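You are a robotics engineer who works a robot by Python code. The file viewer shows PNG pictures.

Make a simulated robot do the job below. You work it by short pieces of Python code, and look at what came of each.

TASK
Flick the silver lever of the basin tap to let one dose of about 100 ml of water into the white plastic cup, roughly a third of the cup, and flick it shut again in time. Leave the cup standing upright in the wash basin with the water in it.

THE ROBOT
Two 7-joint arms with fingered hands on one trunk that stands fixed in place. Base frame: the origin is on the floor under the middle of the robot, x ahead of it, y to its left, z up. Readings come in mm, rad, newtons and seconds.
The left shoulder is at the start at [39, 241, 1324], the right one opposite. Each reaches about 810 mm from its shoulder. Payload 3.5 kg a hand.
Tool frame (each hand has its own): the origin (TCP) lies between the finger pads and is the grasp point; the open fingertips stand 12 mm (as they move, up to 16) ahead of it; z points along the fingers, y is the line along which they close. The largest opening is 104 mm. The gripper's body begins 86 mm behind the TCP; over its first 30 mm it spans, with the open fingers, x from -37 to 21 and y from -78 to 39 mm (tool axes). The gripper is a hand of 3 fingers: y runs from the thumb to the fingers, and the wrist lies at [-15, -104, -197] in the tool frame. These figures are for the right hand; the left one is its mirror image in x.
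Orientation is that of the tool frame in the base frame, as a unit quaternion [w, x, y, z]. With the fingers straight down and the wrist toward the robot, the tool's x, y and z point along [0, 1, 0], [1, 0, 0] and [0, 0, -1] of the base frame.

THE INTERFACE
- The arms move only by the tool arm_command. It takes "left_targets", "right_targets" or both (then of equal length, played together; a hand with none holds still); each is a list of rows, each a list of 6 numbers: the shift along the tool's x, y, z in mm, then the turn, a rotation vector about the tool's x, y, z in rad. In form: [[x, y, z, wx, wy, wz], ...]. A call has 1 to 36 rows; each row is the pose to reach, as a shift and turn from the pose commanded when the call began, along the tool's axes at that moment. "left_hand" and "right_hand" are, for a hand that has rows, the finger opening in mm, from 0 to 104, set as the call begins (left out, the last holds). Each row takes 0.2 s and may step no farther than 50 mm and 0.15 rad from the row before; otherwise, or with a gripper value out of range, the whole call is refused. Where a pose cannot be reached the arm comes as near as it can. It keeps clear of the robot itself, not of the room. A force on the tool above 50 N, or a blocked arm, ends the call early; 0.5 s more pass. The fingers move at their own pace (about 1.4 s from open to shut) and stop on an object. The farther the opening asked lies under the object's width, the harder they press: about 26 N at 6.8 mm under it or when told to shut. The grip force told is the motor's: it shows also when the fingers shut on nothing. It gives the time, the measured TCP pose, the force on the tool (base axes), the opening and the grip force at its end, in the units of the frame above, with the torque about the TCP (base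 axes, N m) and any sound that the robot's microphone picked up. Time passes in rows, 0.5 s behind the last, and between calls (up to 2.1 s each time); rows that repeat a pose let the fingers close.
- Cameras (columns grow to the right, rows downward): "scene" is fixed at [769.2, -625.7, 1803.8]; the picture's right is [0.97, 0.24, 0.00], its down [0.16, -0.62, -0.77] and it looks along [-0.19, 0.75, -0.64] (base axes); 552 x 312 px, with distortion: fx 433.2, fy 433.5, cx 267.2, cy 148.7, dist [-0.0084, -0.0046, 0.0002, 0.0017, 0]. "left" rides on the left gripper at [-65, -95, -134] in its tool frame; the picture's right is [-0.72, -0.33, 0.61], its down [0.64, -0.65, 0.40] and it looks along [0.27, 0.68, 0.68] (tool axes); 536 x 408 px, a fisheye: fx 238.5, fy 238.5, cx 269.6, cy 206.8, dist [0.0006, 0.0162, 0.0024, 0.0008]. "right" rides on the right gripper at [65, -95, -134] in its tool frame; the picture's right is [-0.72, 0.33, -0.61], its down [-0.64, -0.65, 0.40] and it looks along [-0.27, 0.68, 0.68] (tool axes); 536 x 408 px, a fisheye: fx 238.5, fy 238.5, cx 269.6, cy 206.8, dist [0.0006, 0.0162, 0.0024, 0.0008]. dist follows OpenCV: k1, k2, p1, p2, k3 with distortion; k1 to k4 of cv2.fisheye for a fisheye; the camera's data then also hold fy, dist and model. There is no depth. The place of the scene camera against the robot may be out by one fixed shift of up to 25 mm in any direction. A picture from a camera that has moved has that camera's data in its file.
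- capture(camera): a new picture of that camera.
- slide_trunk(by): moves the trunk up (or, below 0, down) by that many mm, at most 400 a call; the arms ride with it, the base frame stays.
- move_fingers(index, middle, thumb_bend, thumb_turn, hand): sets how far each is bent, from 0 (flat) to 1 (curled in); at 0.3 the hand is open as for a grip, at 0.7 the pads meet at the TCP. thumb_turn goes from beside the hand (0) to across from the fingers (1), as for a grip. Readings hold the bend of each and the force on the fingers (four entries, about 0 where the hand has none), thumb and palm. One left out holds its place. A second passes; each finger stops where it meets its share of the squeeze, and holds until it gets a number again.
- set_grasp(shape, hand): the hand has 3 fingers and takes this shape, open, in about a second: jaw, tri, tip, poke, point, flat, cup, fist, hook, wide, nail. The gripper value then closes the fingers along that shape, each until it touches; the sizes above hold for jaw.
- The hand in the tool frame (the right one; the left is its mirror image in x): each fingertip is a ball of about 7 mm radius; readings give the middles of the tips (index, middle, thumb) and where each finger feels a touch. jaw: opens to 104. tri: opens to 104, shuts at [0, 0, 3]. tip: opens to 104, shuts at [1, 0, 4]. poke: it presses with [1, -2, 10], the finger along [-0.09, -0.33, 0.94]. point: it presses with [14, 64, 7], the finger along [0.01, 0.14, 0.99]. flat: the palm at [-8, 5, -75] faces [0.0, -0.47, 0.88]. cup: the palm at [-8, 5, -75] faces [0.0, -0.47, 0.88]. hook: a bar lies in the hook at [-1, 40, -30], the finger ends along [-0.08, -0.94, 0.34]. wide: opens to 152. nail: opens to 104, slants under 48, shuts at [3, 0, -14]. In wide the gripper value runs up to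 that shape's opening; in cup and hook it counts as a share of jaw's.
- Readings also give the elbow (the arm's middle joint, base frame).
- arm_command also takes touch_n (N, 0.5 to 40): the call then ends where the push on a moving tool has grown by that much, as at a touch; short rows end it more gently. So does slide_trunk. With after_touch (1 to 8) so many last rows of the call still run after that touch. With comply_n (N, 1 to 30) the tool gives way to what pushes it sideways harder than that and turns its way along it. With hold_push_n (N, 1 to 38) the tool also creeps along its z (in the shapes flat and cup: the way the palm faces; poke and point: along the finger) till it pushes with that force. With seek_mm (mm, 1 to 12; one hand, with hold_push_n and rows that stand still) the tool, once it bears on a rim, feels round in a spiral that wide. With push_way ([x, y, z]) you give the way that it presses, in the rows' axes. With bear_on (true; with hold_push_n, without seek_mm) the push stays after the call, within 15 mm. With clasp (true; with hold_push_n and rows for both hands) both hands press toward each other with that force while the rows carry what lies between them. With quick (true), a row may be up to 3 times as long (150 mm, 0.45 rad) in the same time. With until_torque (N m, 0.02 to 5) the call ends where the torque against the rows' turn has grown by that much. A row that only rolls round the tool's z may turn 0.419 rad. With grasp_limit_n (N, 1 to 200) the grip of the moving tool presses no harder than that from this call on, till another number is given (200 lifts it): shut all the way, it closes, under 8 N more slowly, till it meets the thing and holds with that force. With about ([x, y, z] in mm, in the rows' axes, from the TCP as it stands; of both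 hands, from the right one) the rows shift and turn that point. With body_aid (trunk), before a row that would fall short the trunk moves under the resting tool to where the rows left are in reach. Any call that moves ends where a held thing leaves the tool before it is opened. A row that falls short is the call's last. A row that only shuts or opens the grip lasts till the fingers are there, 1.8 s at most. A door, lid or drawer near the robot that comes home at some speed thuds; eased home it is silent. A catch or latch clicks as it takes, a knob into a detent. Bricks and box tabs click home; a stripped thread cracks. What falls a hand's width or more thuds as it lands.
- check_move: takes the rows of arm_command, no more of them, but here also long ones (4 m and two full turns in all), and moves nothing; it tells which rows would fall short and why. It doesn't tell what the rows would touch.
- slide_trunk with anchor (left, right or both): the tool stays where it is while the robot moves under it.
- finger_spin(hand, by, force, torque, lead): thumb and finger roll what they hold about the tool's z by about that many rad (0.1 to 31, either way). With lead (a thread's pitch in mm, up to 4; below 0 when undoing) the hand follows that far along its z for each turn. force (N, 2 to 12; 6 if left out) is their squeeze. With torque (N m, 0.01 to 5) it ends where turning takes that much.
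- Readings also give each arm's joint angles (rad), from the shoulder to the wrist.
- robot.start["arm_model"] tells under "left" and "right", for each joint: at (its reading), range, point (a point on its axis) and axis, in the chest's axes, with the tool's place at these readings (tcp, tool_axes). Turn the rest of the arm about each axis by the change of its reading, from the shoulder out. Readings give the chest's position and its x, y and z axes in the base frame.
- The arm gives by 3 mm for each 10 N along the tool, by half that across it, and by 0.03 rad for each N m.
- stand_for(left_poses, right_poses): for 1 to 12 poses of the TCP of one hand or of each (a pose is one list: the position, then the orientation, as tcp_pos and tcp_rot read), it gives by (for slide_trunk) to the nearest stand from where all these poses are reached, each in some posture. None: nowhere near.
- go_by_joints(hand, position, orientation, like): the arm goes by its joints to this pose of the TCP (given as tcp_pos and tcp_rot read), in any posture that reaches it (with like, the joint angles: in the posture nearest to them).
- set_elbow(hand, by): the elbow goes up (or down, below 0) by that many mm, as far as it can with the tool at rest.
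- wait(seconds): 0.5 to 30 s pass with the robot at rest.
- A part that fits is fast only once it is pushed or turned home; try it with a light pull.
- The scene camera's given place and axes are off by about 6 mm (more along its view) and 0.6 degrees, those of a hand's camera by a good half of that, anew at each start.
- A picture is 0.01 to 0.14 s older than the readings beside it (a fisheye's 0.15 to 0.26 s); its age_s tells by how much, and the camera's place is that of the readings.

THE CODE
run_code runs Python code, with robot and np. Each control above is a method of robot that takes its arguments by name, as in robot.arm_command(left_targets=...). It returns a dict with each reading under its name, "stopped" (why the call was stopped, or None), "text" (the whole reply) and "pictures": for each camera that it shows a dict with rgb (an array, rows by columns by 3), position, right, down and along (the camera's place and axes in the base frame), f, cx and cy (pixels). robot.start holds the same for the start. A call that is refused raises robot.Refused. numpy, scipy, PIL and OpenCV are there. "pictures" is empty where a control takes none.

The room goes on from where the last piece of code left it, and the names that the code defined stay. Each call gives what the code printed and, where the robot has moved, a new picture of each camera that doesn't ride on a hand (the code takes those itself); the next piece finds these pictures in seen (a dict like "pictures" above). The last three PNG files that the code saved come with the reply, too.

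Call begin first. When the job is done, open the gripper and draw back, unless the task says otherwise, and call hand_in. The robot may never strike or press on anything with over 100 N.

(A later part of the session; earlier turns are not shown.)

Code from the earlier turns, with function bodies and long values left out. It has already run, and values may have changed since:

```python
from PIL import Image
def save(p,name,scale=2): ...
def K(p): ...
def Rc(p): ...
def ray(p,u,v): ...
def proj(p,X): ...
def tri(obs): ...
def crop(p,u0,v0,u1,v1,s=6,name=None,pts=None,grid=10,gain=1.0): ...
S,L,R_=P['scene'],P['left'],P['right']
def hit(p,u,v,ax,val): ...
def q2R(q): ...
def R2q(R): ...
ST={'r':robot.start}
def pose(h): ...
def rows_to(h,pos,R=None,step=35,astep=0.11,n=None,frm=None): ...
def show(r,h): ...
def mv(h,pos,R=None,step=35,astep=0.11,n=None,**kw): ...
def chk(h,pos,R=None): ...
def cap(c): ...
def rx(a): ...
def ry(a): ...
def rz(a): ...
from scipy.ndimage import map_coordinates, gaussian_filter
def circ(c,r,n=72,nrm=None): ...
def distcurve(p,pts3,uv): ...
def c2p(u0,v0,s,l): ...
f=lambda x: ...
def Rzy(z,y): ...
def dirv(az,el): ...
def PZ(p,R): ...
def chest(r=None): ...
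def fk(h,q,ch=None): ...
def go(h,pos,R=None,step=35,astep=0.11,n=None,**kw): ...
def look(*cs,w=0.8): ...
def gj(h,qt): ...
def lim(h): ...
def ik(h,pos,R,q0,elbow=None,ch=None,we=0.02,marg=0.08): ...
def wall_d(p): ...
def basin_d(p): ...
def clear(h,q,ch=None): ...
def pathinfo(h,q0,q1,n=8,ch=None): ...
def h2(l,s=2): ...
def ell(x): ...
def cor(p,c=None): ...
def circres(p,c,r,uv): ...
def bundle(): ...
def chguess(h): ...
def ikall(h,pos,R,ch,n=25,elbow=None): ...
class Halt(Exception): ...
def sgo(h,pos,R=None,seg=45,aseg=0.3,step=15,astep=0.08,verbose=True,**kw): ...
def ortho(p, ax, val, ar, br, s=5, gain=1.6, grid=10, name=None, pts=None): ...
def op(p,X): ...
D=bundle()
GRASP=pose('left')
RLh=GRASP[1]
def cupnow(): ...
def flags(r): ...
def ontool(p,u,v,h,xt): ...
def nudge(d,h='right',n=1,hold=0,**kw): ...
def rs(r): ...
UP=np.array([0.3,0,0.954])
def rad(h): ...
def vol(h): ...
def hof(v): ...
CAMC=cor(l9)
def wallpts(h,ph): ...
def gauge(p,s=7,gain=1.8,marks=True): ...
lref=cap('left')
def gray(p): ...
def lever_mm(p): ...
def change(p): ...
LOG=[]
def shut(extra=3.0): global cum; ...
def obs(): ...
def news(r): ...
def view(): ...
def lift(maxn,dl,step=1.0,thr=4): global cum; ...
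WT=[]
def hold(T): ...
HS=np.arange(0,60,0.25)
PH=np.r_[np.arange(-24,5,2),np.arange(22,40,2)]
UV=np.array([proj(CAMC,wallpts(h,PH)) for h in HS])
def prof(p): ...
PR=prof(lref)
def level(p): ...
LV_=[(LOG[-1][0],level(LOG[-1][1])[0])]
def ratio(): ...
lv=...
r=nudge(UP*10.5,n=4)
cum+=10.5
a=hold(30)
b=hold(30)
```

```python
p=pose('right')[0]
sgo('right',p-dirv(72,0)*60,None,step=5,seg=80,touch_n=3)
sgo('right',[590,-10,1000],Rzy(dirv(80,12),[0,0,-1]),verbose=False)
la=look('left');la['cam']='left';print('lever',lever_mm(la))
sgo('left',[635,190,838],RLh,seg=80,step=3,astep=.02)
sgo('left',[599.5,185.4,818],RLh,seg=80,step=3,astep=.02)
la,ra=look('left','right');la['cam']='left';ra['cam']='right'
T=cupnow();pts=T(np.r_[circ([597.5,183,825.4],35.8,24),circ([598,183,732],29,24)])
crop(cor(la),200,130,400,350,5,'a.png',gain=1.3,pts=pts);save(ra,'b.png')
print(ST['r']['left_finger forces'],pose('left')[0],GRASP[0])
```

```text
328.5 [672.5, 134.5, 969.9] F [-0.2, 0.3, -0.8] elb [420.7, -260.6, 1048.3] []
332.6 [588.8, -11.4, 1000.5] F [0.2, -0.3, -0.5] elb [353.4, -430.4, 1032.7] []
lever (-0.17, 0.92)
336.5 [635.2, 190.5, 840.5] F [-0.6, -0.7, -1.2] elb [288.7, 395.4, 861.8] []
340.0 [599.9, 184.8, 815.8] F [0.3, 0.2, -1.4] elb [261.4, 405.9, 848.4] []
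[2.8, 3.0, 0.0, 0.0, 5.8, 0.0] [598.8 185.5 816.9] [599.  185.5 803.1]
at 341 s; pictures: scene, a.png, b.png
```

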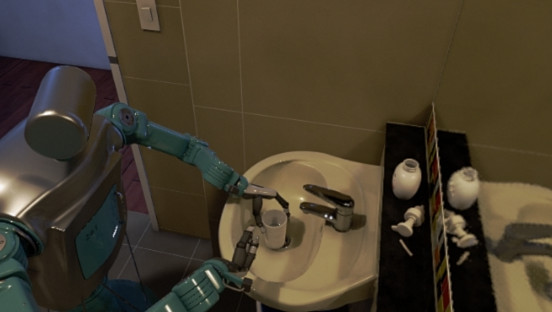

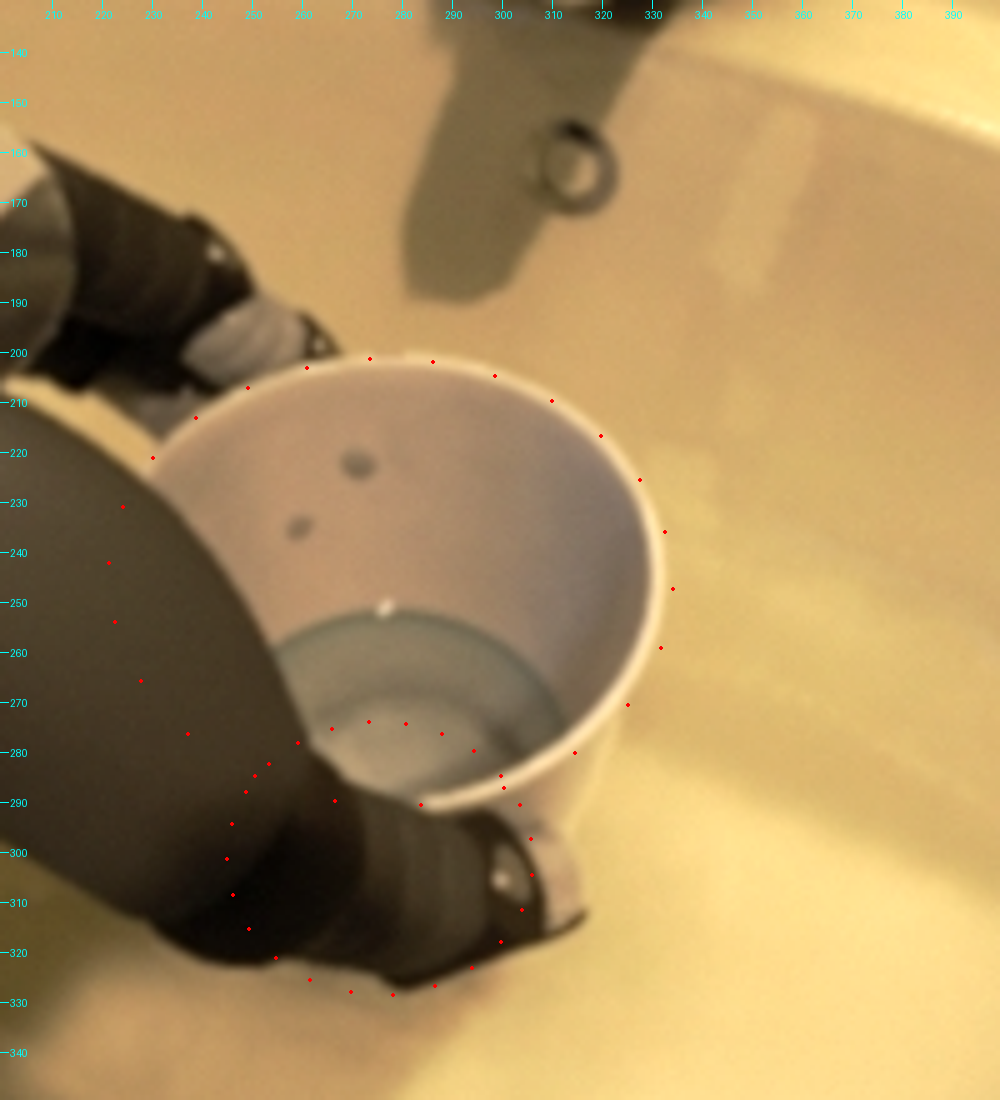

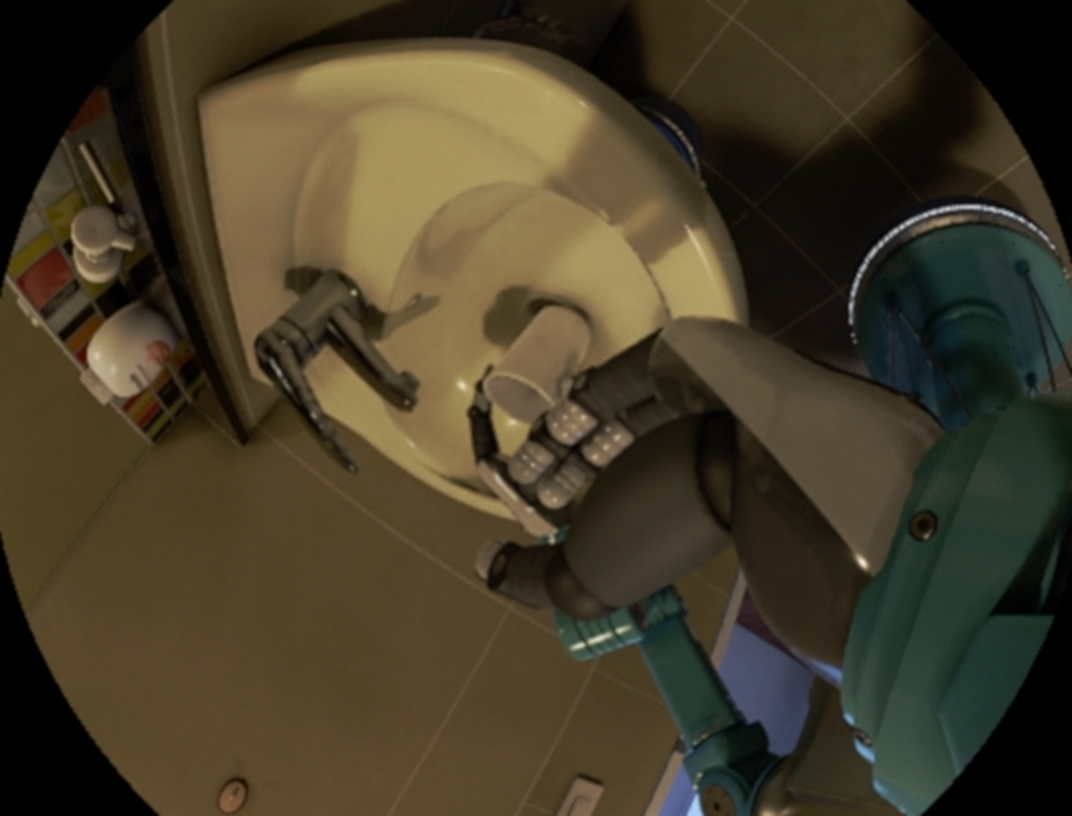

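```python
r=nudge([1.0,0,-8],h='left',n=5,hold=1,touch_n=3);show(r,'left')
for i in range(9):
    r=nudge([0,0,-1.2],h='left',n=1,hold=6)
    print(r['t'],r['left_tcp_pos'],r.get('left_mean force'),r['left_finger forces'],flags(r))
    if r['stopped'] or r['left_mean force'][2]>-0.3 or r['left_tcp_pos'][2]<800.5: break
r=robot.wait(seconds=2);ST['r']=r;print(r['left_mean force'],r['left_tcp_pos'])
la,ra=look('left','right');la['cam']='left';ra['cam']='right'
pts=np.r_[circ(D['rim'][0][:3],35.8,24)]
crop(cor(la),200,130,400,350,5,'a.png',gain=1.3,pts=pts);crop(cor(ra),220,130,330,230,8,'b.png',gain=1.6,pts=pts)
```

```text
t 342.2 stop None pos [600.7, 185.9, 809.9] rot [0.317, 0.359, 0.868, -0.131] F [0.4, -0.5, -2.1] gap 62.9 grip 6.0 elbow [256.1, 407.5, 848.0]
343.7 [600.7, 186.2, 808.7] [-0.06, 0.12, -1.33] [2.8, 3.1, 0.0, 0.1, 5.8, 0.0] []
345.2 [599.7, 185.8, 805.9] [0.15, 0.07, -1.05] [2.8, 3.1, 0.0, 0.0, 5.8, 0.0] []
346.7 [600.3, 186.3, 804.7] [0.07, 0.18, -1.1] [2.9, 3.1, 0.1, 0.1, 5.8, 0.1] []
348.2 [599.6, 185.0, 805.6] [0.12, -0.02, -0.73] [2.9, 3.1, 0.0, 0.0, 5.6, 0.1] []
349.7 [600.6, 186.0, 803.2] [0.9, -0.49, 1.82] [3.0, 3.0, 0.0, 0.0, 5.5, 0.0] []
[0.9, -0.68, 2.29] [600.6, 186.1, 803.2]
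at 353 s; pictures: scene, a.png, b.png
```

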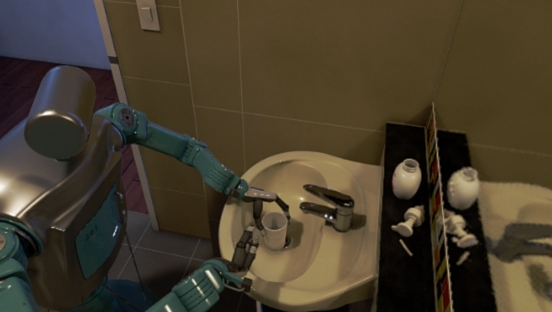

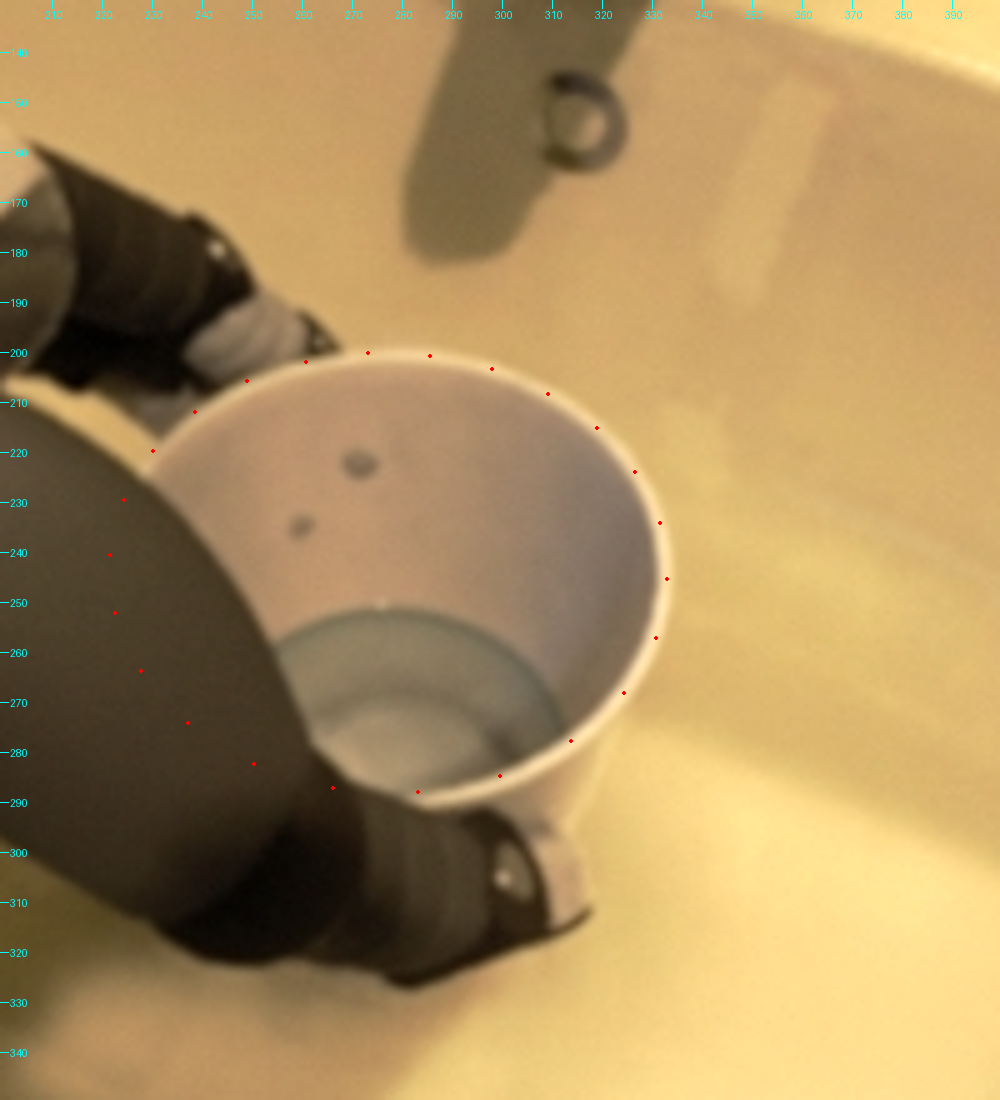

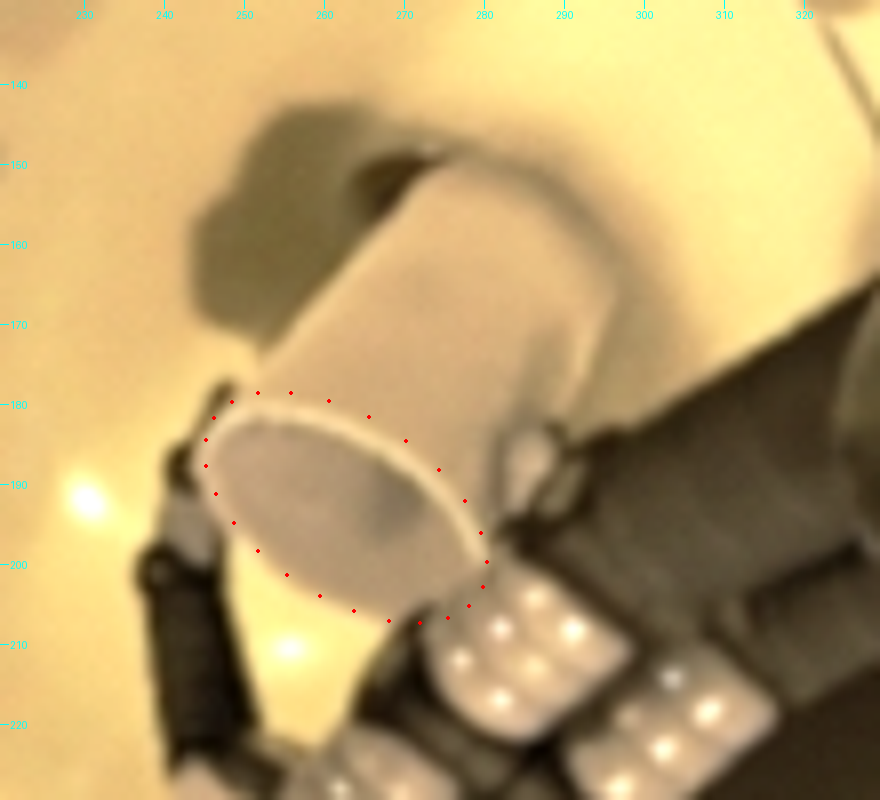

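```python
r=nudge([0,0,0.6],h='left',n=1,hold=1)
r=robot.arm_command(left_targets=[[0]*6]*4,left_hand=76);show(r,'left');print(r['left_finger forces'])
r=robot.arm_command(left_targets=[[0]*6]*4,left_hand=104);show(r,'left');print(r['left_finger forces'])
la,ra=look('left','right',w=2);la['cam']='left';ra['cam']='right'
crop(cor(la),200,130,400,350,5,'a.png',gain=1.3,pts=pts);crop(cor(ra),220,130,330,230,8,'b.png',gain=1.6,pts=pts)
```

```text
t 354.9 stop None pos [600.4, 186.4, 803.4] rot [0.318, 0.359, 0.868, -0.131] F [-0.3, -0.7, -0.2] gap 76.9 grip 0.0 elbow [250.7, 405.8, 845.0]
[0.0, 0.0, 0.0, 0.0, 0.0, 0.0]
t 356.3 stop None pos [600.4, 186.4, 803.4] rot [0.318, 0.359, 0.868, -0.131] F [-0.4, 0.1, 0.2] gap 97.4 grip 0.1 elbow [250.7, 405.8, 845.0]
[0.1, 0.0, 0.0, 0.0, 0.1, 0.0]
at 359 s; pictures: scene, a.png, b.png
```

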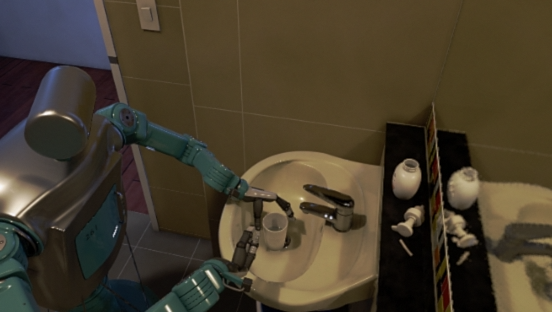

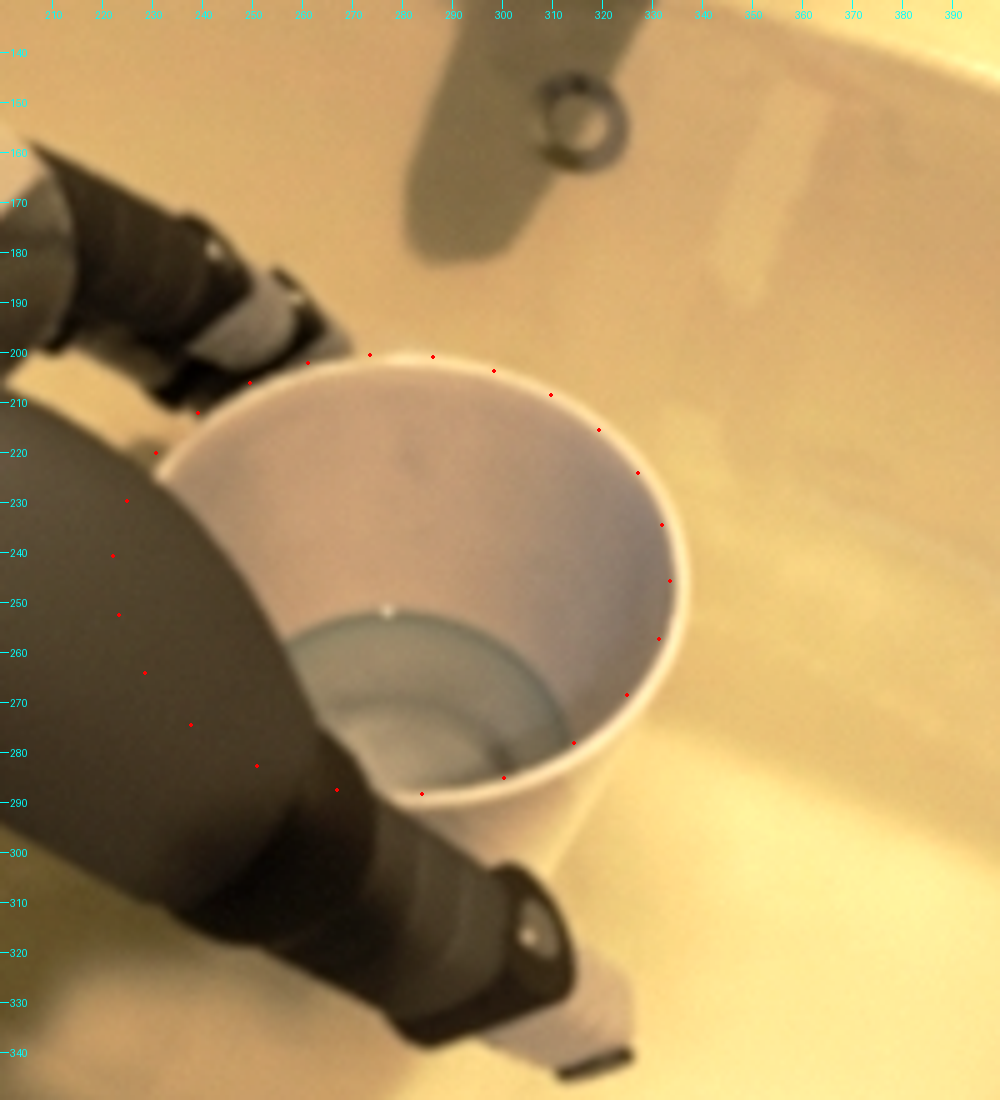

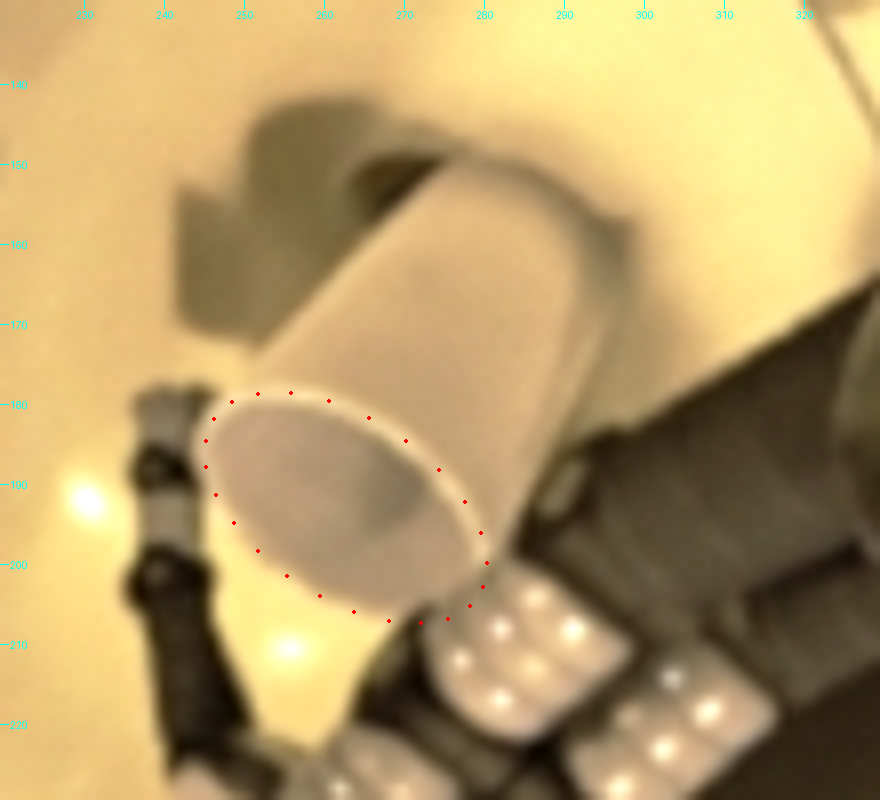

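```python
p,R=pose('left')
sgo('left',p-R[:,2]*70,R,seg=40,step=6)
lb=look('left');lb['cam']='left'
sgo('left',[555,180,985],Rzy(dirv(-45,-38),dirv(45,0)),seg=35,step=10)
r=robot.arm_command(right_targets=[[0]*6]*6,right_hand=104);ST['r']=r
sgo('right',[540,-80,1030],Rzy(dirv(80,12),[0,0,-1]),verbose=False)
lc,rc,sc=look('left','right','scene',w=5);lc['cam']='left';rc['cam']='right'
print(flags(ST['r']),ST['r']['left_elbow'],ST['r']['left_finger_gap'],ST['r']['right_finger_gap'])
crop(cor(lb),220,60,420,350,3,'a.png',gain=1.3,pts=pts)
ortho(rc,1,195,(550,825),(715,1005),3,name='b.png',gain=1.8,grid=20)
im=Image.new('RGB',(1200,720));im.paste(crop(S,245,140,445,290,3,gain=1.4,grid=0),(0,0));im.paste(crop(sc,245,140,445,290,3,gain=1.4,grid=0),(600,0));im.crop((0,0,1200,450)).save('c.png')
```

```text
363.0 [584.8, 201.4, 829.3] F [0.5, 0.2, 0.4] elb [248.2, 422.5, 853.6] []
365.0 [567.5, 217.3, 858.9] F [-0.2, -0.4, 0.0] elb [243.3, 441.2, 871.2] []
367.9 [564.4, 209.8, 888.9] F [-0.4, -0.6, 0.0] elb [257.0, 433.7, 875.2] []
369.5 [560.7, 198.3, 922.2] F [0.1, 0.4, 0.3] elb [272.1, 432.8, 877.8] []
371.1 [557.6, 189.3, 951.4] F [-0.4, 0.0, -0.6] elb [287.3, 420.3, 883.5] []
372.6 [555.3, 179.9, 986.5] F [0.2, -0.4, 0.1] elb [306.3, 405.6, 897.9] []
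382.0 [539.4, -80.7, 1030.6] F [1.3, -0.7, 0.0] elb [292.7, -483.9, 1038.4] []
[] [307.3, 405.4, 891.1] 97.4 96.4
at 388 s; pictures: scene, a.png, b.png, c.png
```

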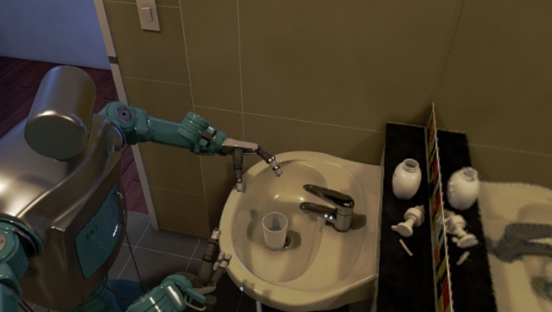

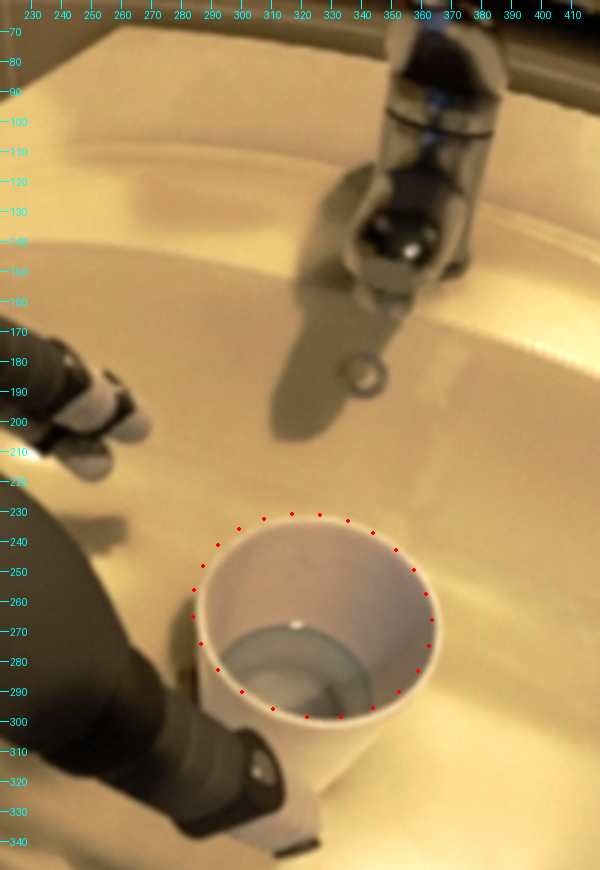

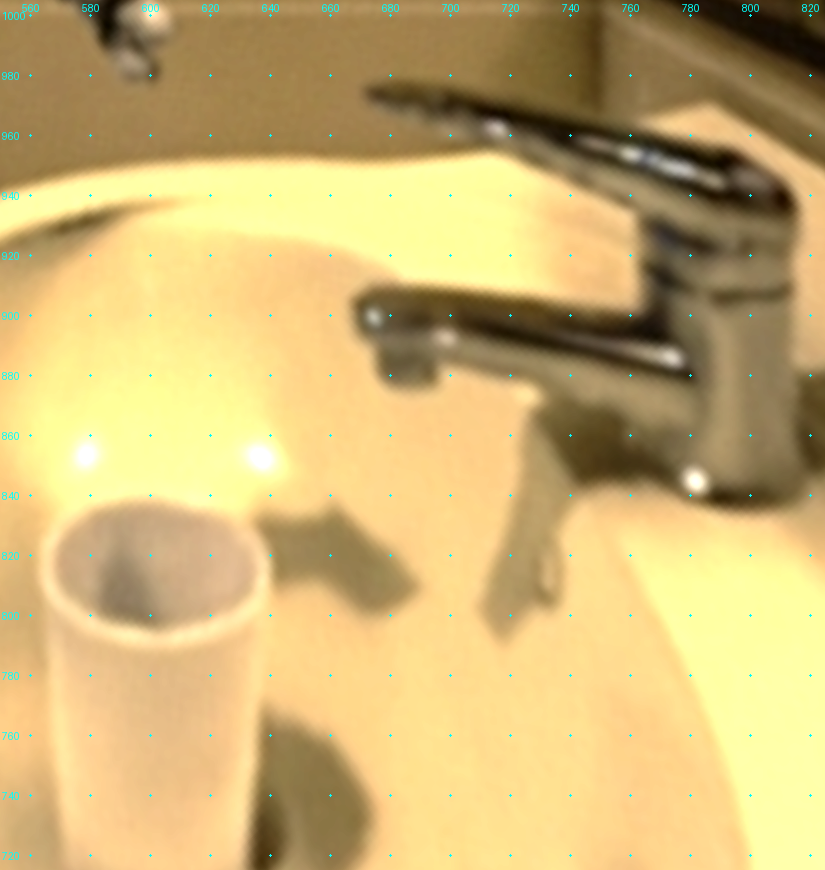

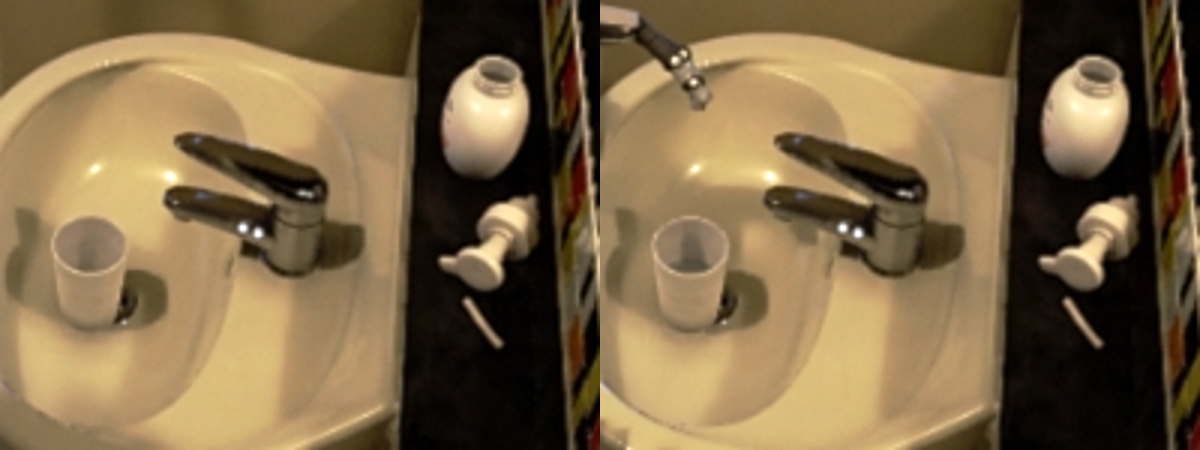

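Request:
hand_in()

```text
Handed in.
```

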